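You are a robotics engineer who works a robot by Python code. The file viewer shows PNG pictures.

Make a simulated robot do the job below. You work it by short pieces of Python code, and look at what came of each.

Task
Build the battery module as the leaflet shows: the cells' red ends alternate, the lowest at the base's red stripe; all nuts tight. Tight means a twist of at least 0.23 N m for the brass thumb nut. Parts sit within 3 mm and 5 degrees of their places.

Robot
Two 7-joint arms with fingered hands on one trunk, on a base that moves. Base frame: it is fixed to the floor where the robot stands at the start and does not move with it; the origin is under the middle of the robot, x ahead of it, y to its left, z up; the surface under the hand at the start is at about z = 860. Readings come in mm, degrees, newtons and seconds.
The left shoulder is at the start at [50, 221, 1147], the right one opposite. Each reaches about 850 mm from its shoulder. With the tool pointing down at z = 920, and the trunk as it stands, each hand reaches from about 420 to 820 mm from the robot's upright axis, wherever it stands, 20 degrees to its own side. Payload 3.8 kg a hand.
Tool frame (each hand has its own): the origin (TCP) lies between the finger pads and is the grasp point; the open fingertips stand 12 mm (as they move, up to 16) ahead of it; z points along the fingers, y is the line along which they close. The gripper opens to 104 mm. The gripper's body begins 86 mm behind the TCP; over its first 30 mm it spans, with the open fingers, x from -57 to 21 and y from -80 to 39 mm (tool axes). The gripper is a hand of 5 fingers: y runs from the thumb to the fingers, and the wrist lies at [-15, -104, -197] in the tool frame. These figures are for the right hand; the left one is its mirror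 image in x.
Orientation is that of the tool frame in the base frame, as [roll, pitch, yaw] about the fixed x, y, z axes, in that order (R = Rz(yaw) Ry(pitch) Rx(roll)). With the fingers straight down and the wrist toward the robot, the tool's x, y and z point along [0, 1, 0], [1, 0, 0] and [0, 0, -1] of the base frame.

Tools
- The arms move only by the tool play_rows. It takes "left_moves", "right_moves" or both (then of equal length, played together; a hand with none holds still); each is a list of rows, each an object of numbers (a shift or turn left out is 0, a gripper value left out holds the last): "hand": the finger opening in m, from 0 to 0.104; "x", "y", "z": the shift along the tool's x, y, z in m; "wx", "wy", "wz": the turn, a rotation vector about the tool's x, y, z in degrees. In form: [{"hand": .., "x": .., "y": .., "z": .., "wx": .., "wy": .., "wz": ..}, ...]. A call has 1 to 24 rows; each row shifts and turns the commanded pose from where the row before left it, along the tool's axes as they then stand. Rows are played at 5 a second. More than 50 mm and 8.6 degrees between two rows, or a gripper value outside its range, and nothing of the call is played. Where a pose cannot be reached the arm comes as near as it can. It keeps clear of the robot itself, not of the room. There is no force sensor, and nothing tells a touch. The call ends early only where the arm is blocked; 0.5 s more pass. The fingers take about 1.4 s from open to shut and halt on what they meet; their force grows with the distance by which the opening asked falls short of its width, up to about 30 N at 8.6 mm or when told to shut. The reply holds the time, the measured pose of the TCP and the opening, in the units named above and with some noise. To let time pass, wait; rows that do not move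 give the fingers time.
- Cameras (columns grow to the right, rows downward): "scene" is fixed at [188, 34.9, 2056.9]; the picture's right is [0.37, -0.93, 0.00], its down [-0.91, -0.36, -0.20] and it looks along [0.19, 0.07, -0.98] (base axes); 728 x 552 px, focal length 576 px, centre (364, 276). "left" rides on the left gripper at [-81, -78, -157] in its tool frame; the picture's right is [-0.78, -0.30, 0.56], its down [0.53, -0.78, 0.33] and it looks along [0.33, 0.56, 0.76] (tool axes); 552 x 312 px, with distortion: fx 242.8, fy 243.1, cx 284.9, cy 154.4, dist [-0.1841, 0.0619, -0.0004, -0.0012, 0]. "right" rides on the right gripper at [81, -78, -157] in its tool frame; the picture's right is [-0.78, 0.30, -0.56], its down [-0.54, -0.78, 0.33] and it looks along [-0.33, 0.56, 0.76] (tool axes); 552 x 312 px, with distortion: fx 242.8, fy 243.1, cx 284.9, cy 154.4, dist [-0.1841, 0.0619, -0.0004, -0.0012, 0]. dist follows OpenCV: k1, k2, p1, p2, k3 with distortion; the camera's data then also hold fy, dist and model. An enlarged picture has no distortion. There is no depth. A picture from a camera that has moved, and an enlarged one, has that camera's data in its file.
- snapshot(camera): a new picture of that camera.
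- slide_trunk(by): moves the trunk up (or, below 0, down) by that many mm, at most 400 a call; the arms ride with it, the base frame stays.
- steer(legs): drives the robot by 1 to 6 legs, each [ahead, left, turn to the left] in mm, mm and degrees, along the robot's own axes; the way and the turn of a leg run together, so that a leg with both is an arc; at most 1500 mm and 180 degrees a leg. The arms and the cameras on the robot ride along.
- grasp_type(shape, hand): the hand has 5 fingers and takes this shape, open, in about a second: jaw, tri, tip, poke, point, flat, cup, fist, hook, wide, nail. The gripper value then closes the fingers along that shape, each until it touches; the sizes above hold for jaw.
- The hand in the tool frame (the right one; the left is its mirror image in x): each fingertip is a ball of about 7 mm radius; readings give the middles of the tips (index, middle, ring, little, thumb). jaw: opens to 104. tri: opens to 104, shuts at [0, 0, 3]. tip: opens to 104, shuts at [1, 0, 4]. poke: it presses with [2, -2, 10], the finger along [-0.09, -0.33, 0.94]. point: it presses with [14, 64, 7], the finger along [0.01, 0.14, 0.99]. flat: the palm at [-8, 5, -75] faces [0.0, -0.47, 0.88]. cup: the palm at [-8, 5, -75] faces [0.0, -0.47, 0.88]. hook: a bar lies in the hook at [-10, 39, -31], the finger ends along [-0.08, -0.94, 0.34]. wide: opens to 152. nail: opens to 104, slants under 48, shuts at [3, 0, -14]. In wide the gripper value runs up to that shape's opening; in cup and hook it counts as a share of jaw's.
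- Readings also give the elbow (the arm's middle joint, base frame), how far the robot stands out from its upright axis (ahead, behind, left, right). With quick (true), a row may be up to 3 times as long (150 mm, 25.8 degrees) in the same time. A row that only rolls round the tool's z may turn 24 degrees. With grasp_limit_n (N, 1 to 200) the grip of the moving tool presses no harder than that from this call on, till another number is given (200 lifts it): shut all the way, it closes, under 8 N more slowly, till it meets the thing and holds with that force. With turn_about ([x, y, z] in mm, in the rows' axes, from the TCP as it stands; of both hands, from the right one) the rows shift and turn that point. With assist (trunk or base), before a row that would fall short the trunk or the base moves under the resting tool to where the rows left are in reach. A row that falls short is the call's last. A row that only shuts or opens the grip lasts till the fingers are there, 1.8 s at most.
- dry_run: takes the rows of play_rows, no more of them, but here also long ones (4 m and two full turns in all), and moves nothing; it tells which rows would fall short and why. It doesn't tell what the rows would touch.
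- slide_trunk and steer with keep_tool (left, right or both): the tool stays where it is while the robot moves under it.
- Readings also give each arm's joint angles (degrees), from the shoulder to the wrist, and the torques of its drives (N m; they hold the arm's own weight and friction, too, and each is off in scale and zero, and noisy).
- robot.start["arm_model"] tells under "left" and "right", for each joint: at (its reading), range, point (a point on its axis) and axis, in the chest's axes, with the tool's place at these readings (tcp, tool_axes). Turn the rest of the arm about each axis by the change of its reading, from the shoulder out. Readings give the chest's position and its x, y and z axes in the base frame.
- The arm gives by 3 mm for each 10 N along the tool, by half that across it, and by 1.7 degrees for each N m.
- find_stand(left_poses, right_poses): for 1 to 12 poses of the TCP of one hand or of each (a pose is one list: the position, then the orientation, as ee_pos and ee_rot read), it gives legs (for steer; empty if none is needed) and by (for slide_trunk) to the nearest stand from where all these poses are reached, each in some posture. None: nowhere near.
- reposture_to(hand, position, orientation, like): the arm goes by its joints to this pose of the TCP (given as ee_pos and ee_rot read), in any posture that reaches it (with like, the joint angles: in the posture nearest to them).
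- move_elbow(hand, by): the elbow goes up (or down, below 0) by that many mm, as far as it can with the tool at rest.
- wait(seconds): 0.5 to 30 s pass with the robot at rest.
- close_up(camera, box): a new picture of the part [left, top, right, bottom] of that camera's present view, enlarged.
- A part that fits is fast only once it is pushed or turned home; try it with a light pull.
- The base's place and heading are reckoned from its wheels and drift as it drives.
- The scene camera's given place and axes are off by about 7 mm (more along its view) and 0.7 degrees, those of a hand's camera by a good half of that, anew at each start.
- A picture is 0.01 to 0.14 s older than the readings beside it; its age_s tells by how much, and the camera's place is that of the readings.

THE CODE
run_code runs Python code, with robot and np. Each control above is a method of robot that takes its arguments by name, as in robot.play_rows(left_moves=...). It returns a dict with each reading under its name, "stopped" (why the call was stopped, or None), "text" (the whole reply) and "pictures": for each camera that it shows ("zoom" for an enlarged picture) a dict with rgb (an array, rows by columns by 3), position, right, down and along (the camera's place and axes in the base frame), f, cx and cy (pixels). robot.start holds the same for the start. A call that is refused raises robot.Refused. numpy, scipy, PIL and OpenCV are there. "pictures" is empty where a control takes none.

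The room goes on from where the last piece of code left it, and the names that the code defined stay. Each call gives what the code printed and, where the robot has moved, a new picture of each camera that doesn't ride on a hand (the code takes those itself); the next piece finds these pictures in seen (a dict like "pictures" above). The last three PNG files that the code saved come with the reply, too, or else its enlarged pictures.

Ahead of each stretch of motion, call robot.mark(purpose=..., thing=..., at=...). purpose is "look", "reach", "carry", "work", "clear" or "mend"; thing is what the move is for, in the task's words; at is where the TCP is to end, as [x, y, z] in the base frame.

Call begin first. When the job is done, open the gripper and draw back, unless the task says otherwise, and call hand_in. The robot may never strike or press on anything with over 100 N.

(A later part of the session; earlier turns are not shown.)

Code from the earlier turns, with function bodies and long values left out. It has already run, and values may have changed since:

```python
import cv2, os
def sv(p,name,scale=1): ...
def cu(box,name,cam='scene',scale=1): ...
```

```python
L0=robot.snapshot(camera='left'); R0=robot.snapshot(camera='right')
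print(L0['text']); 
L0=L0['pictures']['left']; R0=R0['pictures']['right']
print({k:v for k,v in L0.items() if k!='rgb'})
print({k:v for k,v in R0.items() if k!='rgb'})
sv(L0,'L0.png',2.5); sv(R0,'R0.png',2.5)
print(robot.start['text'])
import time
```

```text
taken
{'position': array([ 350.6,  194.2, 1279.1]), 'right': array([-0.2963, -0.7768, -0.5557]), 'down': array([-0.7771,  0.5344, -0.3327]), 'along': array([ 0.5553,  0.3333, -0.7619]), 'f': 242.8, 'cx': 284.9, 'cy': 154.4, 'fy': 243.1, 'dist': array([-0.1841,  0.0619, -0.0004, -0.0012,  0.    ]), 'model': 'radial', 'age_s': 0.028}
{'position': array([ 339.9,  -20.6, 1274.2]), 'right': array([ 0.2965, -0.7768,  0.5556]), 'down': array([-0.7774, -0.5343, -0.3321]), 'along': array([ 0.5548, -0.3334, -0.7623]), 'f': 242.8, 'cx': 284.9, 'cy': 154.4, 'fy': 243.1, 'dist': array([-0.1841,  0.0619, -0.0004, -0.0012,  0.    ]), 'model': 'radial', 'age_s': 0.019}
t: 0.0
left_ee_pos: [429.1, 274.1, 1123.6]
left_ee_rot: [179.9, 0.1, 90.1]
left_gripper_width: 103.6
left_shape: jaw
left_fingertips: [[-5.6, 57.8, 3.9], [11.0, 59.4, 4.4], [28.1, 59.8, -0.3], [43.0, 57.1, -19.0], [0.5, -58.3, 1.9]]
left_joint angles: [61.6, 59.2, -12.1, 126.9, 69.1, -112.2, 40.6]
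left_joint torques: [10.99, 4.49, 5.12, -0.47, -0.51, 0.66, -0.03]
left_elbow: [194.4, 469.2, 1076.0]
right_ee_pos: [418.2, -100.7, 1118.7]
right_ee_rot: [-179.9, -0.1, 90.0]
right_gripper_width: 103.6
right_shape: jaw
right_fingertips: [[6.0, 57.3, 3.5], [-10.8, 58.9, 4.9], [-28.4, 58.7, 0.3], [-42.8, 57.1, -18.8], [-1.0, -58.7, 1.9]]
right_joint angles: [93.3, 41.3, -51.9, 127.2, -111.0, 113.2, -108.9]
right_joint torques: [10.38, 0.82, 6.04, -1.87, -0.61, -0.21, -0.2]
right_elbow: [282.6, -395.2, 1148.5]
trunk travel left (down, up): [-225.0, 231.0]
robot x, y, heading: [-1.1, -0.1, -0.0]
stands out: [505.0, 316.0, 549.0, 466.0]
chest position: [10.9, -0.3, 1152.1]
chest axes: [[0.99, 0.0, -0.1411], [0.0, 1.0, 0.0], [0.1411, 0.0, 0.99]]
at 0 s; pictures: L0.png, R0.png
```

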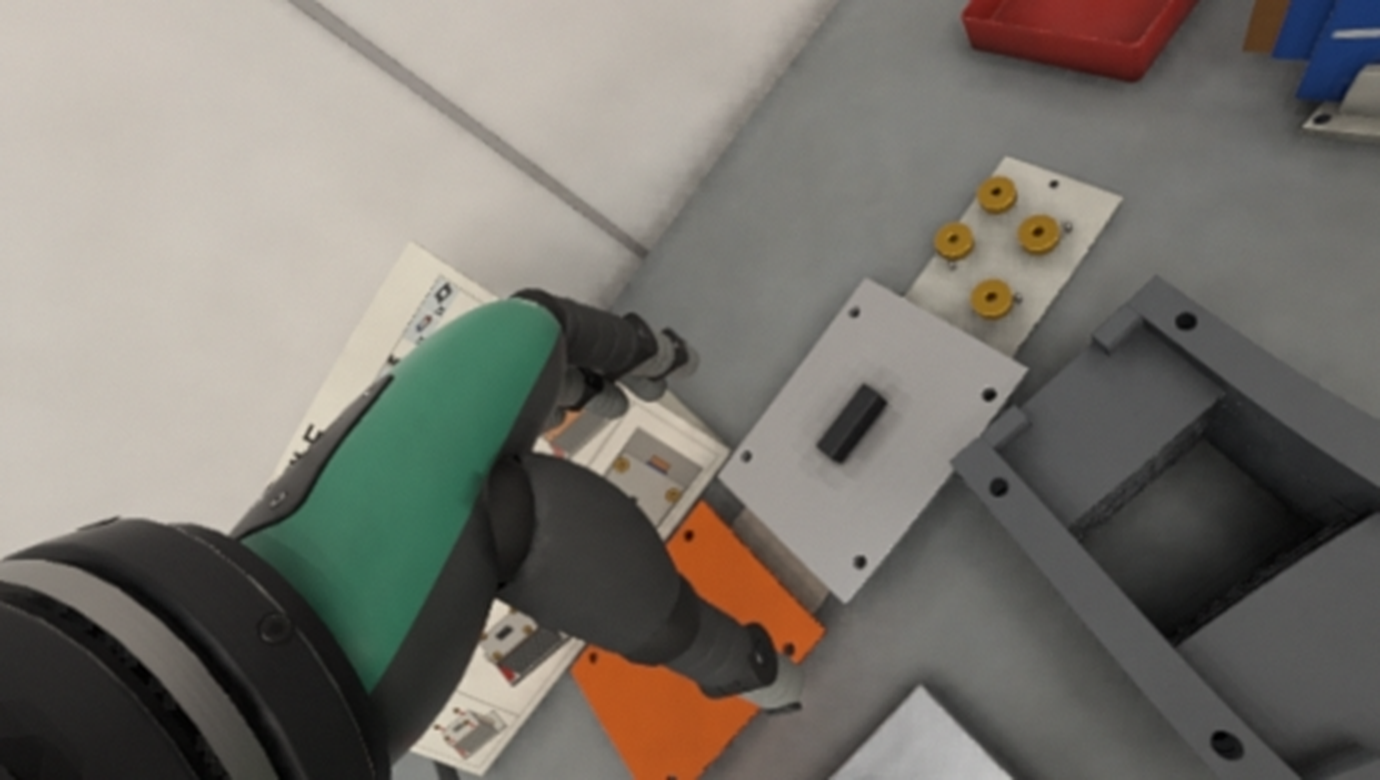

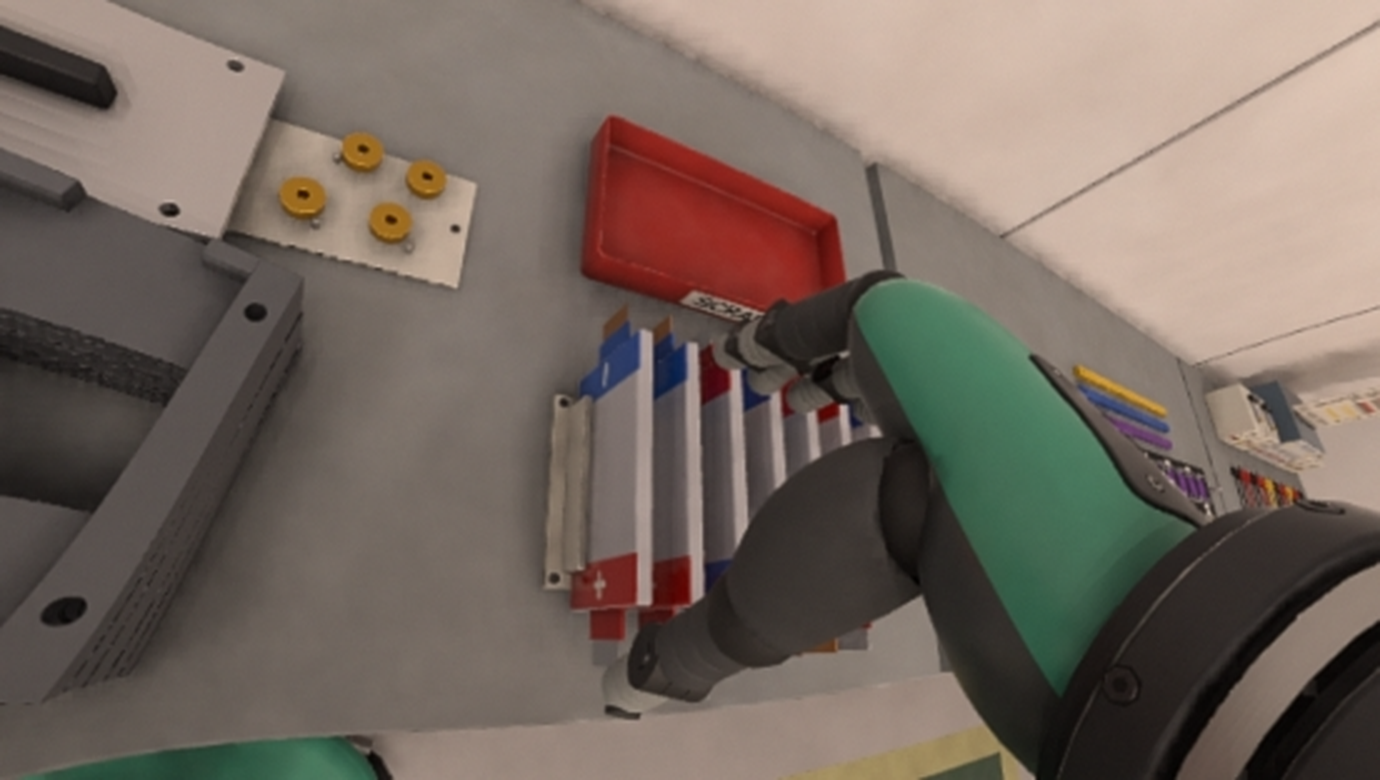

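```python
from scipy.spatial.transform import Rotation as Rot
np.set_printoptions(precision=2,suppress=True,linewidth=160)
S0=robot.start['pictures']['scene']
def ray(p,u,v):
    if 'dist' in p and p.get('dist') is not None and np.any(p['dist']):
        K=np.array([[p['f'],0,p['cx']],[0,p.get('fy',p['f']),p['cy']],[0,0,1]])
        x,y=cv2.undistortPointsIter(np.array([[[u,v]]],float),K,np.array(p['dist']),None,None,(3,100,1e-9))[0,0]
    else:
        x=(u-p['cx'])/p['f']; y=(v-p['cy'])/p.get('fy',p['f'])
    d=x*np.array(p['right'])+y*np.array(p['down'])+np.array(p['along'])
    return np.array(p['position'],float),d/np.linalg.norm(d)
def onz(p,u,v,z):
    o,d=ray(p,u,v); return o+d*(z-o[2])/d[2]
def tri(rs):
    A=np.zeros((3,3));b=np.zeros(3)
    for o,d in rs:
        M=np.eye(3)-np.outer(d,d);A+=M;b+=M@o
    X=np.linalg.solve(A,b)
    return X,[round(float(np.linalg.norm(np.cross(X-o,d))),1) for o,d in rs]
for n,(u,v,z) in dict(tfl=(65,373,860),tfr=(690,359,860),tbl=(70,68,860),tbr=(650,56,860),base_fr=(273,344,872),base_br=(274,268,872),rod1=(221,262,970),rod2=(218,329,970),fr_tl=(331,234,950),fr_tr=(398,247,950),fr_bl=(309,331,950),fr_br=(383,345,950),nut=(419,188,870),plate=(322,200,900),or_tl=(175,173,880),or_bl=(172,237,880),cell1=(500,237,940),cell7=(610,235,940),cell7f=(617,320,940)).items():
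    print(n,onz(S0,u,v,z))
print(tri([ray(S0,419.5,189),ray(L0,996/2.5,192/2.5),ray(R0,427/2.5,176/2.5)]))
print(tri([ray(S0,387,256.5),ray(L0,1186/2.5,321/2.5),ray(R0,255/2.5,312/2.5)]))
print(tri([ray(S0,433.5,204),ray(L0,1054/2.5,184/2.5),ray(R0,455/2.5,229/2.5)]))
```

```text
tfl [  0.3  619.83 860.  ]
tfr [ 500.09 -563.75  860.  ]
tbl [618.57 929.45 860.  ]
tbr [1137.16 -296.28  860.  ]
base_fr [211.59 244.88 872.  ]
base_br [358.73 306.36 872.  ]
rod1 [317.73 383.98 970.  ]
rod2 [197.27 335.39 970.  ]
fr_tl [452.9  210.56 950.  ]
fr_tr [477.13  77.04 950.  ]
fr_bl [258.43 176.6  950.  ]
fr_br [285.88  34.56 950.  ]
nut [638.14  84.93 870.  ]
plate [526.54 264.24 900.  ]
or_tl [471.81 587.31 880.  ]
or_bl [339.7  531.66 880.  ]
cell1 [ 574.48 -105.43  940.  ]
cell7 [ 659.8  -309.39  940.  ]
cell7f [ 499.99 -371.67  940.  ]
(array([638.36,  87.79, 876.99]), [6.5, 5.9, 1.0])
(array([451.6 ,  86.18, 956.29]), [4.3, 3.0, 2.7])
(array([623.73,  48.19, 861.66]), [7.0, 6.1, 0.9])
at 0 s; pictures: none, as the robot has not moved
```

```python
Z={}
Z['R_rack']=cu([200,110,350,280],'b1.png',cam='right',scale=2.5)
Z['R_fr']=cu([0,60,140,290],'b2.png',cam='right',scale=2.5)
Z['L_fr']=cu([365,95,552,312],'b3.png',cam='left',scale=2.5)
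for k in Z: print(k,{a:b for a,b in Z[k].items() if a!='rgb'},Z[k]['rgb'].shape)
```

```text
R_rack {'position': array([ 339.9,  -20.6, 1274.2]), 'right': array([ 0.3 , -0.78,  0.56]), 'down': array([-0.78, -0.53, -0.33]), 'along': array([ 0.55, -0.33, -0.76]), 'f': 423.2, 'cx': 294.7, 'cy': 79.3, 'age_s': 0.019} (315, 552, 3)
R_fr {'position': array([ 339.9,  -20.6, 1274.2]), 'right': array([ 0.3 , -0.78,  0.56]), 'down': array([-0.78, -0.53, -0.33]), 'along': array([ 0.55, -0.33, -0.76]), 'f': 288.3, 'cx': 388.5, 'cy': 128.4, 'age_s': 0.019} (315, 552, 3)
L_fr {'position': array([ 350.6,  194.2, 1279.1]), 'right': array([-0.3 , -0.78, -0.56]), 'down': array([-0.78,  0.53, -0.33]), 'along': array([ 0.56,  0.33, -0.76]), 'f': 304.4, 'cx': 141.4, 'cy': 85.8, 'age_s': 0.028} (315, 552, 3)
at 0 s; pictures: b1.png, b2.png, b3.png
```

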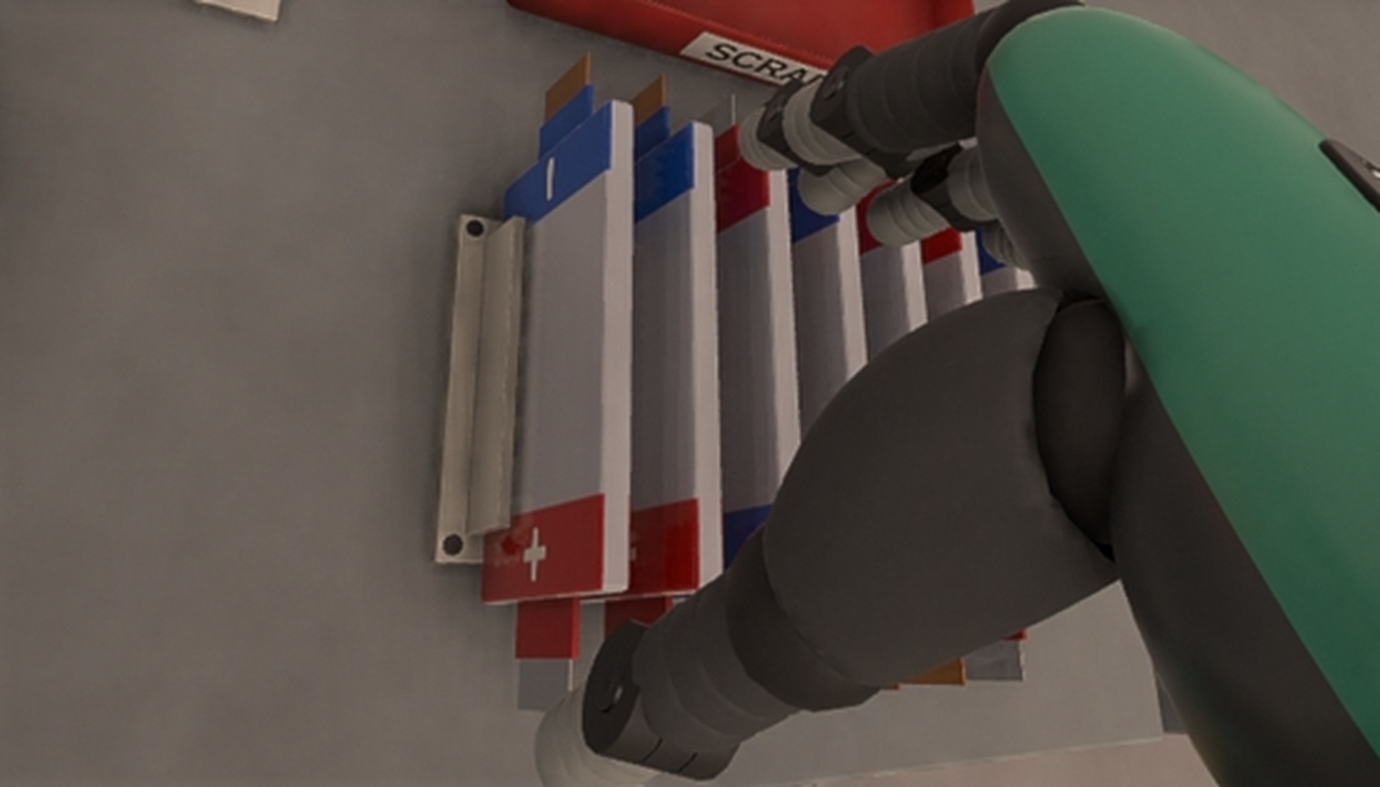

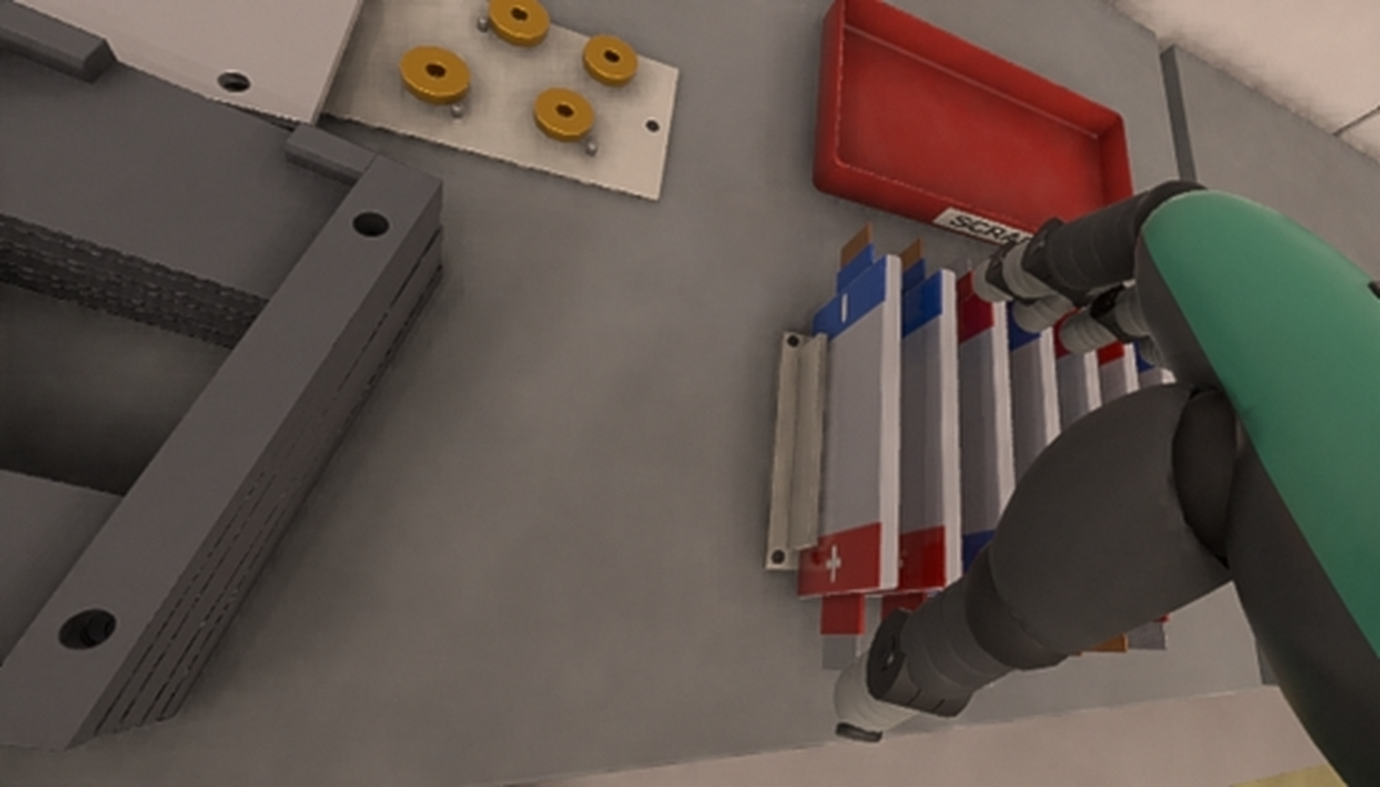

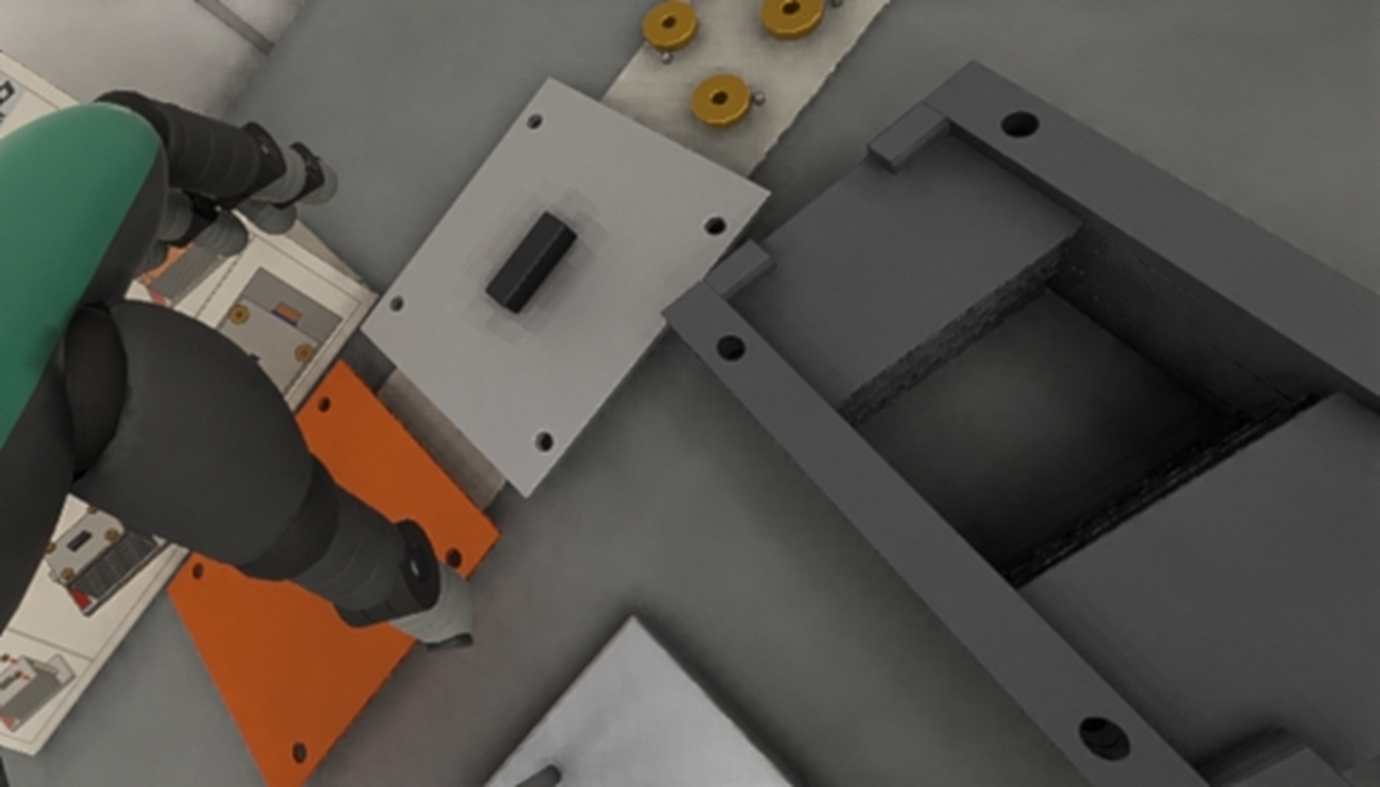

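```python
lib=r'''
import numpy as np, cv2, time, pickle
from PIL import Image, ImageDraw
from scipy.spatial.transform import Rotation as Rot
from scipy.optimize import least_squares
from scipy.ndimage import map_coordinates, gaussian_filter
def camR(p):
    M=np.stack([p['right'],p['down'],p['along']],1).astype(float)
    U,_,Vt=np.linalg.svd(M); return U@Vt
def cpose(p,cal=None):
    c=(cal or CAL)[p['cam']]
    R=camR(p); o=np.array(p['position'],float)
    return o+R@c[:3], R@Rot.from_rotvec(np.radians(c[3:6])).as_matrix()
def proj(p,X,cal=None):
    o,R=cpose(p,cal); Y=(np.asarray(X,float)-o)@R
    x=Y[...,0]/Y[...,2]; y=Y[...,1]/Y[...,2]
    if p.get('dist') is not None:
        k1,k2,p1,p2,k3=p['dist']; r2=x*x+y*y; g=1+k1*r2+k2*r2*r2+k3*r2**3
        x,y=x*g+2*p1*x*y+p2*(r2+2*x*x), y*g+p1*(r2+2*y*y)+2*p2*x*y
    return np.stack([x*p['f']+p['cx'],y*p.get('fy',p['f'])+p['cy']],-1)
def nxy(p,u,v):
    if p.get('dist') is not None:
        K=np.array([[p['f'],0,p['cx']],[0,p.get('fy',p['f']),p['cy']],[0,0,1]])
        return cv2.undistortPointsIter(np.array([[[u,v]]],float),K,np.array(p['dist']),None,None,(3,100,1e-9))[0,0]
    return np.array([(u-p['cx'])/p['f'],(v-p['cy'])/p.get('fy',p['f'])])
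def ray(p,u,v,cal=None):
    o,R=cpose(p,cal); x,y=nxy(p,u,v); d=R@np.array([x,y,1.]); return o,d/np.linalg.norm(d)
def onz(p,u,v,z):
    o,d=ray(p,u,v); return o+d*(z-o[2])/d[2]
INTR={'scene':dict(f=576.,cx=364.,cy=276.,W=728,H=552),
      'left':dict(f=242.8,fy=243.1,cx=284.9,cy=154.4,dist=np.array([-0.1841,0.0619,-0.0004,-0.0012,0]),W=552,H=312)}
INTR['right']=INTR['left']
def snap(cam):
    r=robot.snapshot(camera=cam); p=dict(r['pictures'][cam]); p['cam']=cam; return p
def zoom(cam,box):
    r=robot.close_up(camera=cam,box=[float(b) for b in box]); p=dict(r['pictures']['zoom']); p['cam']=cam; return p
def zoomat(base,X=None,k=6,uv=None):
    cam=base['cam']; I=INTR[cam]
    u,v=proj(base,X) if uv is None else uv
    w,h=I['W']/k/2,I['H']/k/2
    u=min(max(u,w),I['W']-w); v=min(max(v,h),I['H']-h)
    return zoom(cam,[round(u-w),round(v-h),round(u+w),round(v+h)])
def mosaic(base,box=None,k=5,f=None):
    cam=base['cam']; I=INTR[cam]; W,H=I['W'],I['H']
    if box is None: box=[0,0,W,H]
    box=[max(0,box[0]),max(0,box[1]),min(W,box[2]),min(H,box[3])]
    w,h=W/k,H/k
    nx=max(1,int(np.ceil((box[2]-box[0]-w)/(w*.85)))+1); ny=max(1,int(np.ceil((box[3]-box[1]-h)/(h*.85)))+1)
    xs=np.linspace(box[0],box[2]-w,nx) if nx>1 else [np.clip((box[0]+box[2]-w)/2,0,W-w)]
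    ys=np.linspace(box[1],box[3]-h,ny) if ny>1 else [np.clip((box[1]+box[3]-h)/2,0,H-h)]
    ts=[zoom(cam,[round(x),round(y),round(x+w),round(y+h)]) for y in ys for x in xs]
    F=f or I['f']*k
    lo=np.min([[(0-t['cx'])/t['f'],(0-t['cy'])/t['f']] for t in ts],0); hi=np.max([[(t['rgb'].shape[1]-t['cx'])/t['f'],(t['rgb'].shape[0]-t['cy'])/t['f']] for t in ts],0)
    Wm,Hm=((hi-lo)*F).astype(int); cx,cy=-lo*F
    acc=np.zeros((Hm,Wm,3),np.float32); ws=np.zeros((Hm,Wm),np.float32)
    for t in ts:
        s=F/t['f']; M=np.array([[s,0,cx-s*t['cx']+(s-1)*PXO],[0,s,cy-s*t['cy']+(s-1)*PXO]]); h_,w_=t['rgb'].shape[:2]
        wt=np.outer(np.minimum(np.arange(h_),np.arange(h_)[::-1])+.01,np.minimum(np.arange(w_),np.arange(w_)[::-1])+.01).astype(np.float32)
        ww=cv2.warpAffine(wt,M,(Wm,Hm)); acc+=cv2.warpAffine(t['rgb'].astype(np.float32),M,(Wm,Hm),flags=cv2.INTER_CUBIC,borderMode=cv2.BORDER_REPLICATE)*ww[...,None]; ws+=ww
    m={a:ts[0][a] for a in('position','right','down','along','cam')}
    m.update(rgb=np.clip(acc/np.maximum(ws,1e-6)[...,None],0,255).astype(np.uint8),f=F,cx=cx,cy=cy); return m
def crop(p,box,scale=1,gain=1):
    x0,y0,x1,y1=[int(round(b)) for b in box]
    im=Image.fromarray(p['rgb']).crop((x0,y0,x1,y1)); im=im.resize((int(im.width*scale),int(im.height*scale)),Image.BICUBIC if scale>=1 else Image.LANCZOS)
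    q=dict(p); q.update(rgb=np.clip(np.array(im)*float(gain),0,255).astype(np.uint8),f=p['f']*scale,cx=(p['cx']-x0+.5)*scale-.5,cy=(p['cy']-y0+.5)*scale-.5)
    if 'fy' in p: q['fy']=p['fy']*scale
    return q
def fit(p,W=1400,gain=1):
    h,w=p['rgb'].shape[:2]; return crop(p,[0,0,w,h],min(W/w,1100/h),gain)
def show(p,name,lines=(),pts=(),col=(0,255,0)):
    im=p['rgb'].copy()
    for L in lines:
        uv=proj(p,np.asarray(L,float)); cv2.polylines(im,[np.round(np.clip(uv,-1e5,1e5)*16).astype(np.int32)],False,col,1,cv2.LINE_AA,4)
    for X in pts:
        u,v=proj(p,X) if len(X)==3 else X; cv2.drawMarker(im,(int(round(u)),int(round(v))),(255,0,255),cv2.MARKER_CROSS,11,1)
    if name: Image.fromarray(im).save(name)
    return im
def montage(ims,n,name):
    h=max(i.shape[0] for i in ims); w=max(i.shape[1] for i in ims); r=(len(ims)+n-1)//n
    M=np.zeros((r*h,n*w,3),np.uint8)
    for k,i in enumerate(ims): M[k//n*h:k//n*h+i.shape[0],k%n*w:k%n*w+i.shape[1]]=i
    Image.fromarray(M).save(name)
'''
open('lib1.py','w').write(lib); exec(lib)
PXO=0.0
CAL={k:np.zeros(6) for k in('scene','left','right')}
S0=dict(S0,cam='scene'); L0=dict(L0,cam='left'); R0=dict(R0,cam='right')
t=time.time()
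MS0=mosaic(S0,[130,110,660,380],k=6); print(time.time()-t, MS0['rgb'].shape)
ML0=mosaic(L0,[200,0,552,312],k=4); print(time.time()-t, ML0['rgb'].shape)
MR0=mosaic(R0,[0,0,360,312],k=4); print(time.time()-t, MR0['rgb'].shape)
show(fit(MS0),'a.png');show(fit(ML0),'b.png');show(fit(MR0),'c.png')
for m in (MS0,ML0,MR0): print(fit(m)['f']/m['f'])
```

```text
28.486622095108032 (1622, 3181, 3)
42.23701620101929 (1448, 1638, 3)
54.457255601882935 (1439, 1656, 3)
0.4401131719585036
0.7596685082872928
0.7644197359277276
at 0 s; pictures: a.png, b.png, c.png
```

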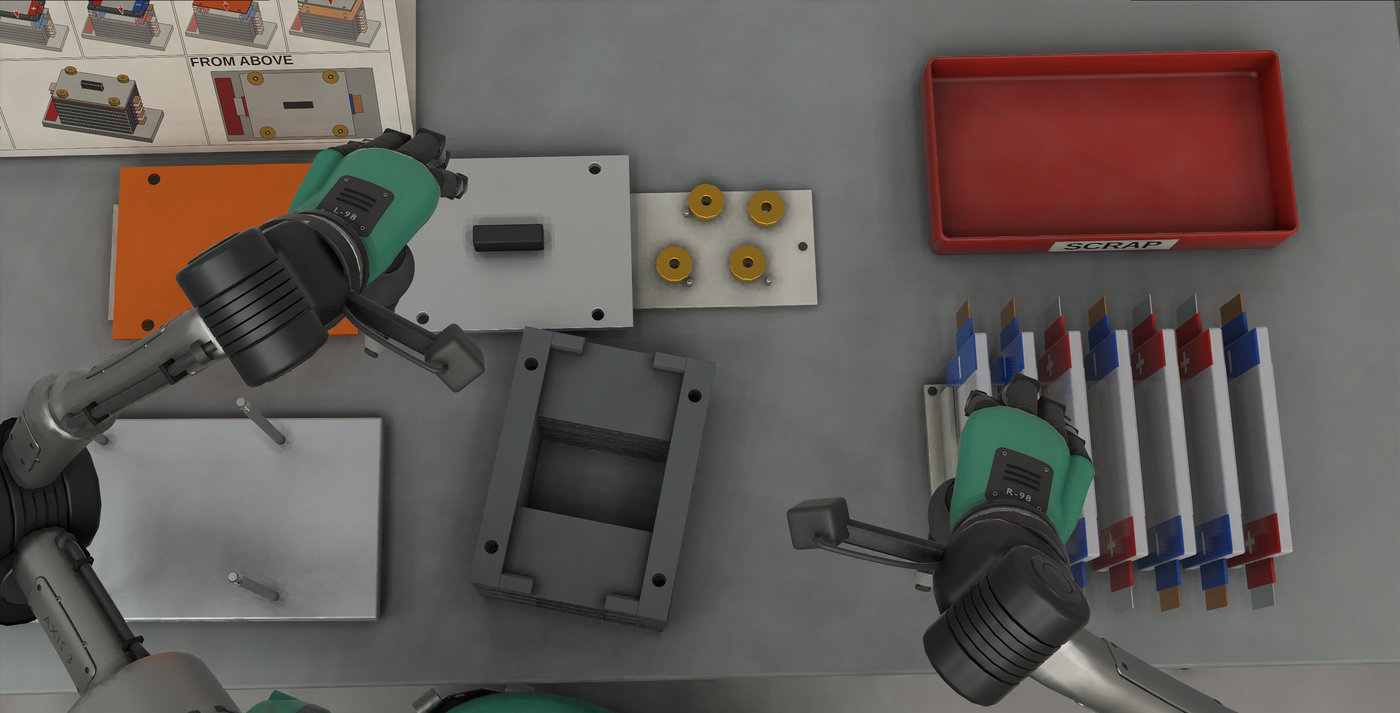

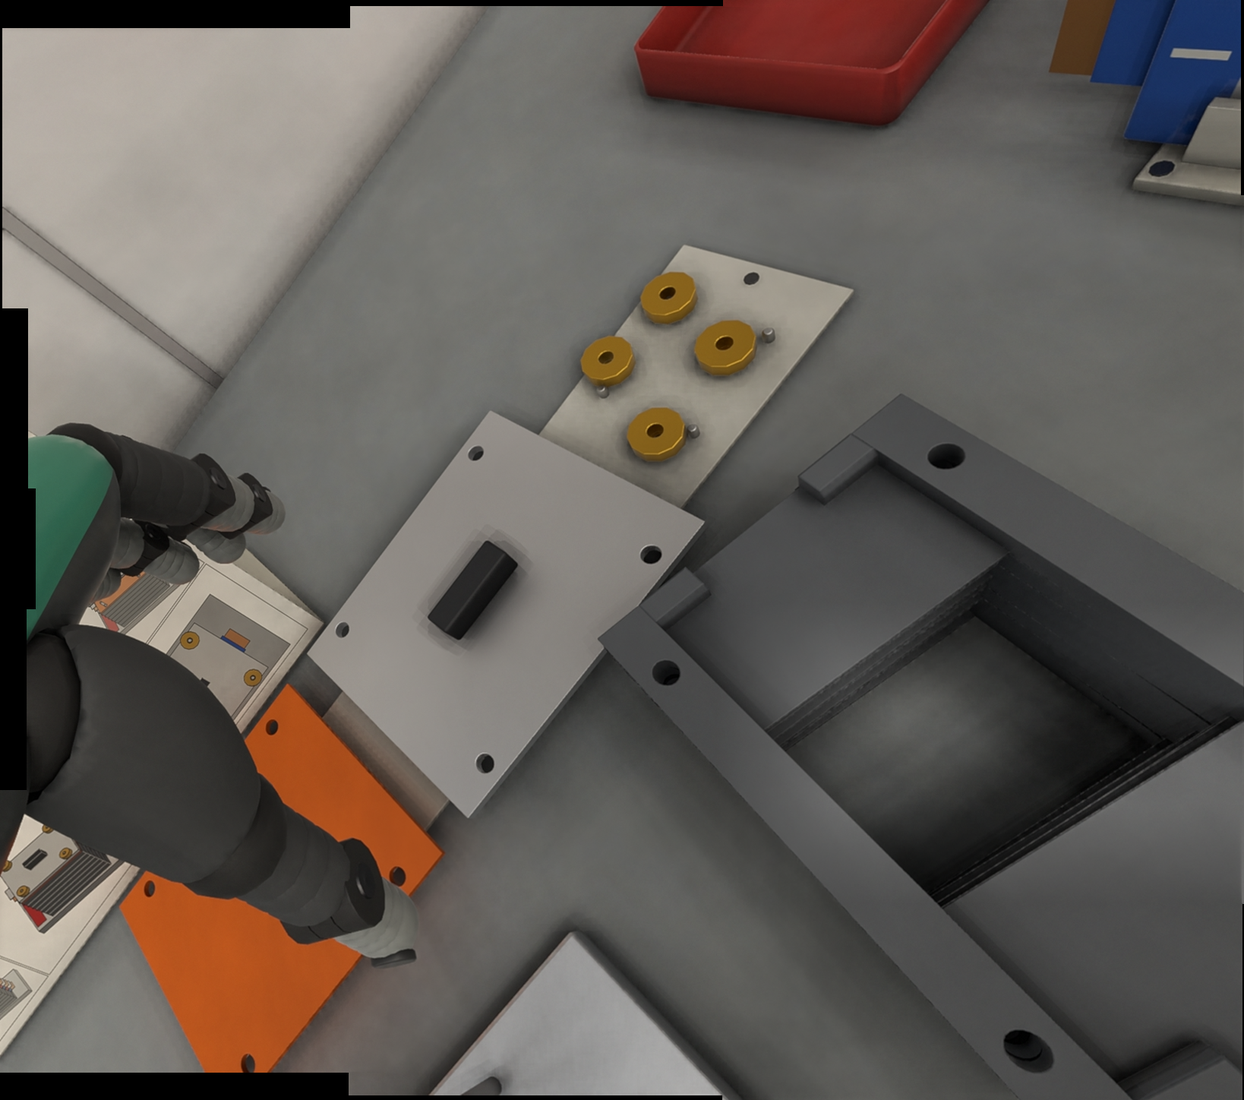

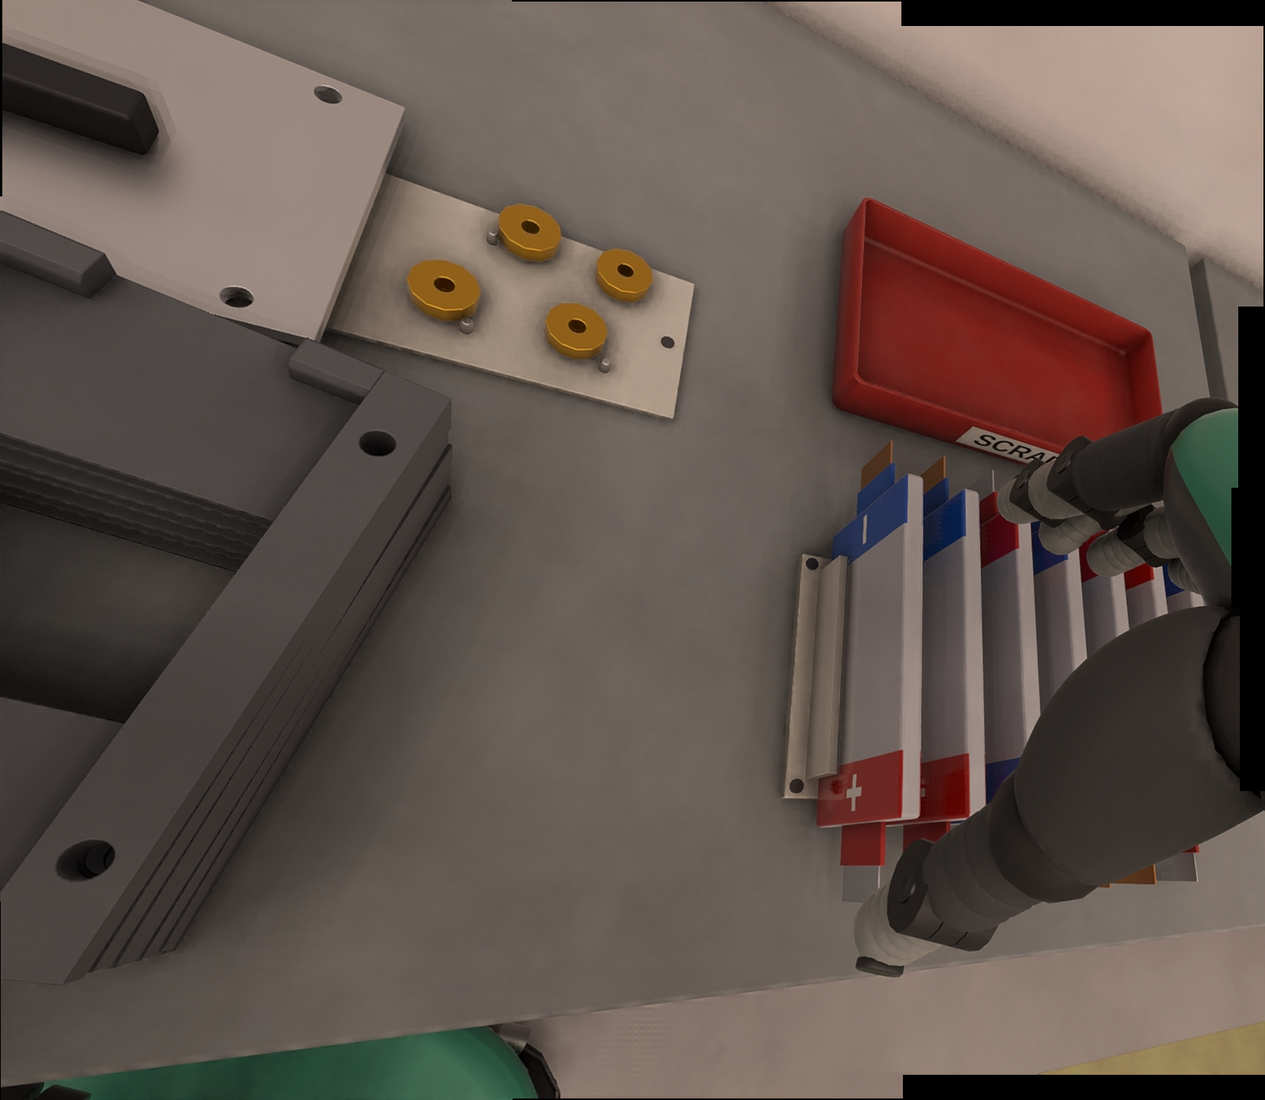

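```python
lib=r'''
def grad_img(p,s=1.0):
    if '_g' not in p or p['_g'].shape!=p['rgb'].shape: p['_g']=np.stack([gaussian_filter(p['rgb'][...,c].astype(np.float32),s) for c in range(3)],-1)
    return p['_g']
def prof(p,uv,n,rng,step=.5):
    g=grad_img(p); s=np.arange(-rng,rng+1e-6,step)
    P=uv[:,None,:]+n[:,None,:]*s[None,:,None]
    V=np.stack([map_coordinates(g[...,c],[P[...,1],P[...,0]],order=1,mode='nearest') for c in range(3)],-1)
    return s,V
def edges(p,uv,n,rng,sign=0,smooth=0):
    s,V=prof(p,uv,n,rng)
    if smooth: V=gaussian_filter(V,(smooth,0,0),mode='nearest')
    D=np.gradient(V,axis=1)*2
    G=np.linalg.norm(D,axis=2) if sign==0 else np.maximum(sign*D.sum(2)/1.73,0)
    G=G*np.exp(-.5*(s/(rng*1.0))**2)
    k=np.clip(G.argmax(1),1,len(s)-2); i=np.arange(len(k)); a,b,c=G[i,k-1],G[i,k],G[i,k+1]
    d=s[k]+np.clip(.5*(a-c)/np.minimum(a-2*b+c,-1e-6),-1,1)*.5
    return uv+n*d[:,None],b
def circ(C,r,N=48):
    a=np.linspace(0,2*np.pi,N+1); return np.asarray(C)+r*np.stack([np.cos(a),np.sin(a),0*a],1)
def fitcirc(p,uv0,z,r,rng=6,sign=0,fixr=False):
    C=onz(p,*uv0,z); q=np.array([C[0],C[1],r])
    for it,rg in enumerate([rng,rng*.6,2.5,2]):
        P=proj(p,circ([q[0],q[1],z],q[2])); T=P[1:]-P[:-1]; P=(P[1:]+P[:-1])/2; n=np.stack([T[:,1],-T[:,0]],1); n/=np.linalg.norm(n,axis=1)[:,None]
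        if np.mean(np.sum(n*(P-P.mean(0)),1))<0: n=-n
        E,w=edges(p,P,n,rg,sign); W=np.array([onz(p,*e,z)[:2] for e in E]); w=np.sqrt(np.minimum(w/np.median(w),1))
        q=least_squares(lambda x:np.r_[w*(np.linalg.norm(W-x[:2],axis=1)-x[2]),(x[2]-r)*(30 if fixr else .3)],q,loss='cauchy',f_scale=.25).x
    C=np.array([q[0],q[1],z]); return proj(p,C),C,q[2]
def tile(p,uv,lines=(),pts=(),h=40,sc=2.5,label='',gain=1.3):
    c=crop(p,[uv[0]-h,uv[1]-h,uv[0]+h,uv[1]+h],sc,gain); c.pop('_g',None); im=show(c,None,lines,pts)
    cv2.putText(im,label,(3,14),0,.45,(255,255,0),1,cv2.LINE_AA); return im
def pub(p): return {k:v for k,v in p.items() if k not in('rgb','_g')}
'''
open('lib2.py','w').write(lib); exec(lib)
sS,sL,sR=0.4401131719585036,0.7596685082872928,0.7644197359277276
F={'fh_tl':(956,5,(531,363.5),(666,672.5),None),'fh_tr':(956,5,(695,395.5),(946,456),(377,443)),'fh_bl':(956,5,(491,547),(1029,1051),None),'fh_br':(956,5,(659,580),None,(85,860)),
'ep_tr':(885,5.5,(595,168),(476,453),(328,94)),'ep_br':(885,5.5,(598,314),(651,554),(236,296)),'ep_bl':(885,5.5,(423,318),(485,763),None),'ep_tl':(885,5.5,None,(342.5,630),None),
'or_tl':(880,5.5,(154,179),(149,888),None),'or_bl':(880,5.5,(148,325),(248,1063),None),'or_tr':(880,5.5,None,(272,727),None),'or_br':(880,5.5,None,(398,876),None),
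'n1':(876,4.5,(706,201),(606,357),(530,227)),'n2':(876,4.5,(766,207),(667.5,293),(625.5,270)),'n3':(876,4.5,(674,263),(655,431),(444,284)),'n4':(876,4.5,(748,262),(724.5,343),(577,326)),
'tscr':(863,4,(803,246),(751.5,278.5),(668,342)),'rs1':(863,4,(933,391),(1161.5,168),(812,564)),'rs2':(863,4,None,None,(797,786))}
OBS=[];ims=[]
for n,(z,r,*uvs) in F.items():
    for m,s,uv in zip((MS0,ML0,MR0),(sS,sL,sR),uvs):
        if uv is None: continue
        c,C,rr=fitcirc(m,(np.array(uv)+.5)/s-.5,z,r,rng=4)
        OBS.append((n,pub(m),c)); ims.append(tile(m,c,[circ(C,rr)],[C],h=40,sc=2.2,label=f'{n} {m["cam"][0]} {rr:.2f}'))
montage(ims,8,'a.png')
```

```text
at 0 s; pictures: a.png
```

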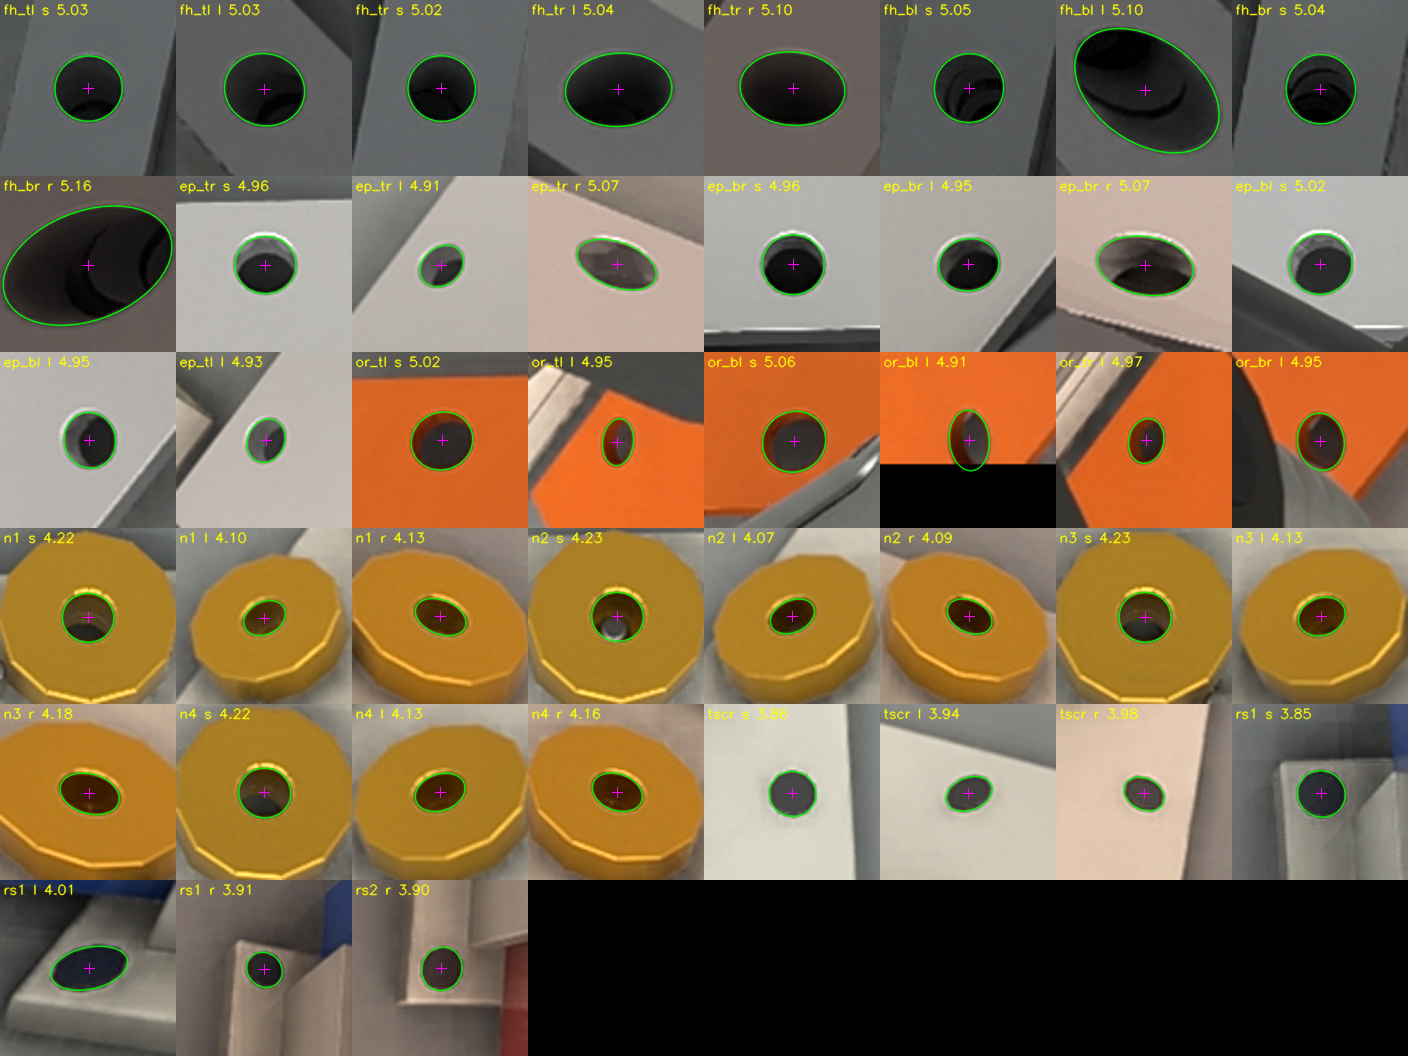

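```python
def bundle(OBS,groups,P0=None,extra=None,sig_pose=(0.15,0.04),verbose=True):
    names=sorted({o[0] for o in OBS})
    keys=sorted({(o[1]['cam'],tuple(np.round(o[1]['position'],1))) for o in OBS if o[1]['cam']!='scene'})
    X0=[]
    for n in names:
        os_=[o for o in OBS if o[0]==n]
        if P0 and n in P0: X0.append(P0[n])
        elif len(os_)>1: X0.append(tri([ray(o[1],*o[2]) for o in os_])[0])
        else: X0.append(onz(os_[0][1],*os_[0][2],880))
    x0=np.r_[CAL['scene'],CAL['left'],CAL['right'],np.zeros(6*len(keys)),np.ravel(X0)]
    nk=6*len(keys)
    def un(x): return dict(scene=x[:6],left=x[6:12],right=x[12:18]),x[18:18+nk].reshape(-1,6),dict(zip(names,x[18+nk:].reshape(-1,3)))
    def res(x,parts=False):
        cal,dk,P=un(x); r=[]
        for n,p,uv in OBS:
            c=cal
            if p['cam']!='scene': c={p['cam']:cal[p['cam']]+dk[keys.index((p['cam'],tuple(np.round(p['position'],1))))]}
            d=np.linalg.norm(P[n]-p['position'])
            r.append((proj(p,P[n],c)-uv)/p['f']*d/0.12)
        if parts: return np.array(r)*.12
        r=list(np.ravel(r))
        r+=list(cal['scene']/[5,5,7,.5,.5,.5])+list(cal['left']/[2.5,2.5,3.5,.3,.3,.3])+list(cal['right']/[2.5,2.5,3.5,.3,.3,.3])
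        r+=list(np.ravel(dk/np.repeat(sig_pose,3)))
        for g in groups:
            zs=np.array([P[n][2] for n in g if n in P]); r+=list((zs-zs.mean())/.1)
        if extra: r+=list(extra(P))
        return np.array(r)
    s=least_squares(res,x0,loss='soft_l1',f_scale=3,x_scale='jac'); cal,dk,P=un(s.x)
    cov=np.linalg.pinv(s.jac.T@s.jac); sd=np.sqrt(np.diag(cov))
    if verbose:
        e=res(s.x,True); print('rms mm',np.sqrt((e**2).mean()),'worst',[(OBS[i][0],OBS[i][1]['cam'],e[i].round(2).tolist()) for i in np.argsort(-np.linalg.norm(e,axis=1))[:5]])
        for i,k in enumerate(cal): print(k,cal[k],'+-',sd[6*i:6*i+6])
        print('dk',dk)
    return cal,P,dict(zip(names,sd[18+nk:].reshape(-1,3)))
GR=[['fh_tl','fh_tr','fh_bl','fh_br'],['ep_tr','ep_br','ep_bl','ep_tl'],['or_tl','or_bl','or_tr','or_br'],['n1','n2','n3','n4'],['rs1','rs2']]
cal,P,SD=bundle(OBS,GR)
for n in P: print(n,P[n],SD[n])
for g in GR[:3]:
    print([round(float(np.linalg.norm(P[a]-P[b])),2) for i,a in enumerate(g) for b in g[i+1:]])
```

```text
rms mm 0.018842051172848467 worst [('n3', 'left', [-0.01, -0.06]), ('fh_bl', 'scene', [-0.0, 0.05]), ('or_tl', 'scene', [0.01, -0.04]), ('or_tl', 'left', [0.02, 0.03]), ('ep_br', 'left', [-0.04, -0.01])]
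scene [-4.38  1.64 -2.89  0.37  0.01 -0.17] +- [2.57 2.29 6.35 0.11 0.13 0.2 ]
left [ 1.07 -1.18 -3.05 -0.12 -0.01  0.4 ] +- [1.86 1.84 2.54 0.14 0.14 0.18]
right [-1.25 -1.04  2.24  0.1   0.12 -0.19] +- [1.87 1.84 2.53 0.14 0.14 0.18]
dk [[ 0.   -0.   -0.01 -0.   -0.    0.01]
 [-0.   -0.    0.    0.    0.   -0.  ]]
ep_bl [447.95 311.85 884.09] [2.55 2.87 4.73]
ep_br [503.18 182.38 884.09] [2.73 2.26 4.73]
ep_tl [562.6  360.74 884.09] [3.24 3.27 4.73]
ep_tr [617.85 231.27 884.08] [3.49 2.58 4.73]
fh_bl [290.86 179.73 956.01] [2.06 2.13 4.17]
fh_br [313.74  57.16 956.  ] [2.03 1.97 4.17]
fh_tl [429.32 205.42 956.  ] [2.35 2.24 4.17]
fh_tr [452.05  82.87 955.98] [2.41 1.99 4.17]
n1 [630.2  137.24 872.15] [3.54 2.31 4.82]
n2 [643.47  89.23 872.18] [3.64 2.28 4.82]
n3 [569.85 141.95 872.15] [3.13 2.24 4.82]
n4 [592.93  86.5  872.16] [3.28 2.21 4.82]
or_bl [361.32 515.5  880.77] [2.61 4.23 4.85]
or_br [416.6  385.88 880.78] [2.52 3.27 4.85]
or_tl [476.07 564.51 880.78] [3.07 4.64 4.85]
or_tr [531.27 435.   880.78] [3.13 3.67 4.85]
rs1 [549.64 -90.57 862.76] [3.07 2.63 4.92]
rs2 [ 431.28 -140.97  862.76] [2.48 2.84 4.92]
tscr [627.62  49.68 858.63] [3.53 2.29 4.93]
[124.64, 140.82, 187.98, 188.06, 140.68, 124.69]
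[124.66, 188.04, 140.76, 140.75, 187.99, 124.64]
[124.78, 140.79, 188.26, 188.06, 140.92, 124.75]
at 0 s; pictures: none, as the robot has not moved
```

```python
ex=lambda P:[(np.linalg.norm(P['ep_tr']-P['ep_br'])-124)/.3,(np.linalg.norm(P['ep_bl']-P['ep_br'])-140)/.3]
cal,P,SD=bundle(OBS,GR,extra=ex); CAL.update(cal)
for n in P: print(n,P[n],SD[n])
def rect(p,C,ang,w,h,s=4,gain=1.3):
    # top-down view on plane z=C[2], x-axis at angle ang
    a=np.radians(ang); ex_=np.array([np.cos(a),np.sin(a),0]); ey_=np.array([-np.sin(a),np.cos(a),0])
    return rect3(p,C,ex_,ey_,w,h,s,gain)
def rect3(p,C,ex_,ey_,w,h,s=4,gain=1.3,grid=10):
    xs=(np.arange(int(w*s))/s-w/2); ys=-(np.arange(int(h*s))/s-h/2)
    X=np.asarray(C)+xs[None,:,None]*ex_+ys[:,None,None]*ey_
    uv=proj(p,X).astype(np.float32); im=cv2.remap(p['rgb'],uv[...,0],uv[...,1],cv2.INTER_CUBIC)
    im=np.clip(im*float(gain),0,255).astype(np.uint8)
    if grid:
        for x in np.arange(-int(w/2/grid)*grid,w/2,grid):
            for y in np.arange(-int(h/2/grid)*grid,h/2,grid):
                cv2.circle(im,(int(round((x+w/2)*s)),int(round((h/2-y)*s))),1,(0,255,0) if (x%50 or y%50) else (255,0,255),-1)
    return im
Cf=np.mean([P[n] for n in GR[0]],0); d=P['fh_tl']-P['fh_bl']+P['fh_tr']-P['fh_br']; af=np.degrees(np.arctan2(d[1],d[0])); print(Cf,af)
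d=P['ep_br']-P['ep_bl']; print(np.degrees(np.arctan2(d[1],d[0]))); d=P['rs1']-P['rs2']; print(np.degrees(np.arctan2(d[1],d[0])))
Image.fromarray(rect(MS0,Cf,af,220,170,6,2)).save('a.png')
c=crop(MR0,[1000,540,1400,1240],1.6,1.5); show(c,'b.png'); cR=c
c=crop(MS0,[2060,640,2980,1420],1.4,1.5); show(c,'c.png'); cS=c
```

```text
rms mm 0.01900967767212422 worst [('n3', 'left', [-0.01, -0.06]), ('fh_bl', 'scene', [-0.01, 0.05]), ('or_tl', 'scene', [0.01, -0.04]), ('or_tl', 'left', [0.02, 0.04]), ('ep_br', 'left', [-0.04, -0.01])]
scene [-4.39  1.65  0.64  0.36  0.02 -0.18] +- [2.56 2.28 2.56 0.1  0.13 0.2 ]
left [ 1.31 -1.42 -3.73 -0.12 -0.    0.4 ] +- [1.83 1.81 2.3  0.14 0.14 0.18]
right [-1.41 -1.32  1.55  0.1   0.12 -0.2 ] +- [1.86 1.79 2.27 0.14 0.14 0.18]
dk [[ 0.   -0.01 -0.01 -0.   -0.    0.01]
 [-0.   -0.    0.    0.    0.   -0.  ]]
ep_bl [447.17 310.65 886.58] [2.2  2.1  2.38]
ep_br [502.12 181.85 886.59] [2.1  2.09 2.38]
ep_tl [561.22 359.28 886.58] [2.32 2.24 2.38]
ep_tr [616.2  230.49 886.58] [2.18 2.24 2.38]
fh_bl [290.88 179.22 958.13] [2.06 1.97 2.31]
fh_br [313.65  57.27 958.12] [2.03 1.97 2.31]
fh_tl [428.64 204.77 958.12] [2.07 1.99 2.31]
fh_tr [451.25  82.84 958.11] [2.03 2.   2.31]
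n1 [628.49 136.94 874.71] [2.14 2.26 2.38]
n2 [641.69  89.17 874.73] [2.15 2.28 2.38]
n3 [568.44 141.62 874.71] [2.11 2.18 2.38]
n4 [591.41  86.45 874.72] [2.11 2.21 2.38]
or_bl [360.98 513.3  883.22] [2.55 2.2  2.73]
or_br [415.99 384.33 883.22] [2.31 2.06 2.73]
or_tl [475.16 562.05 883.23] [2.67 2.29 2.73]
or_tr [530.09 433.2  883.22] [2.45 2.18 2.73]
rs1 [548.34 -89.71 865.38] [2.2  2.22 2.39]
rs2 [ 430.59 -139.86  865.38] [2.2  2.17 2.4 ]
tscr [625.91  49.83 861.26] [2.15 2.28 2.4 ]
[371.11 131.03 958.12] 10.519344041076113
-66.89605637019847
23.069782180893032
at 0 s; pictures: a.png, b.png, c.png
```

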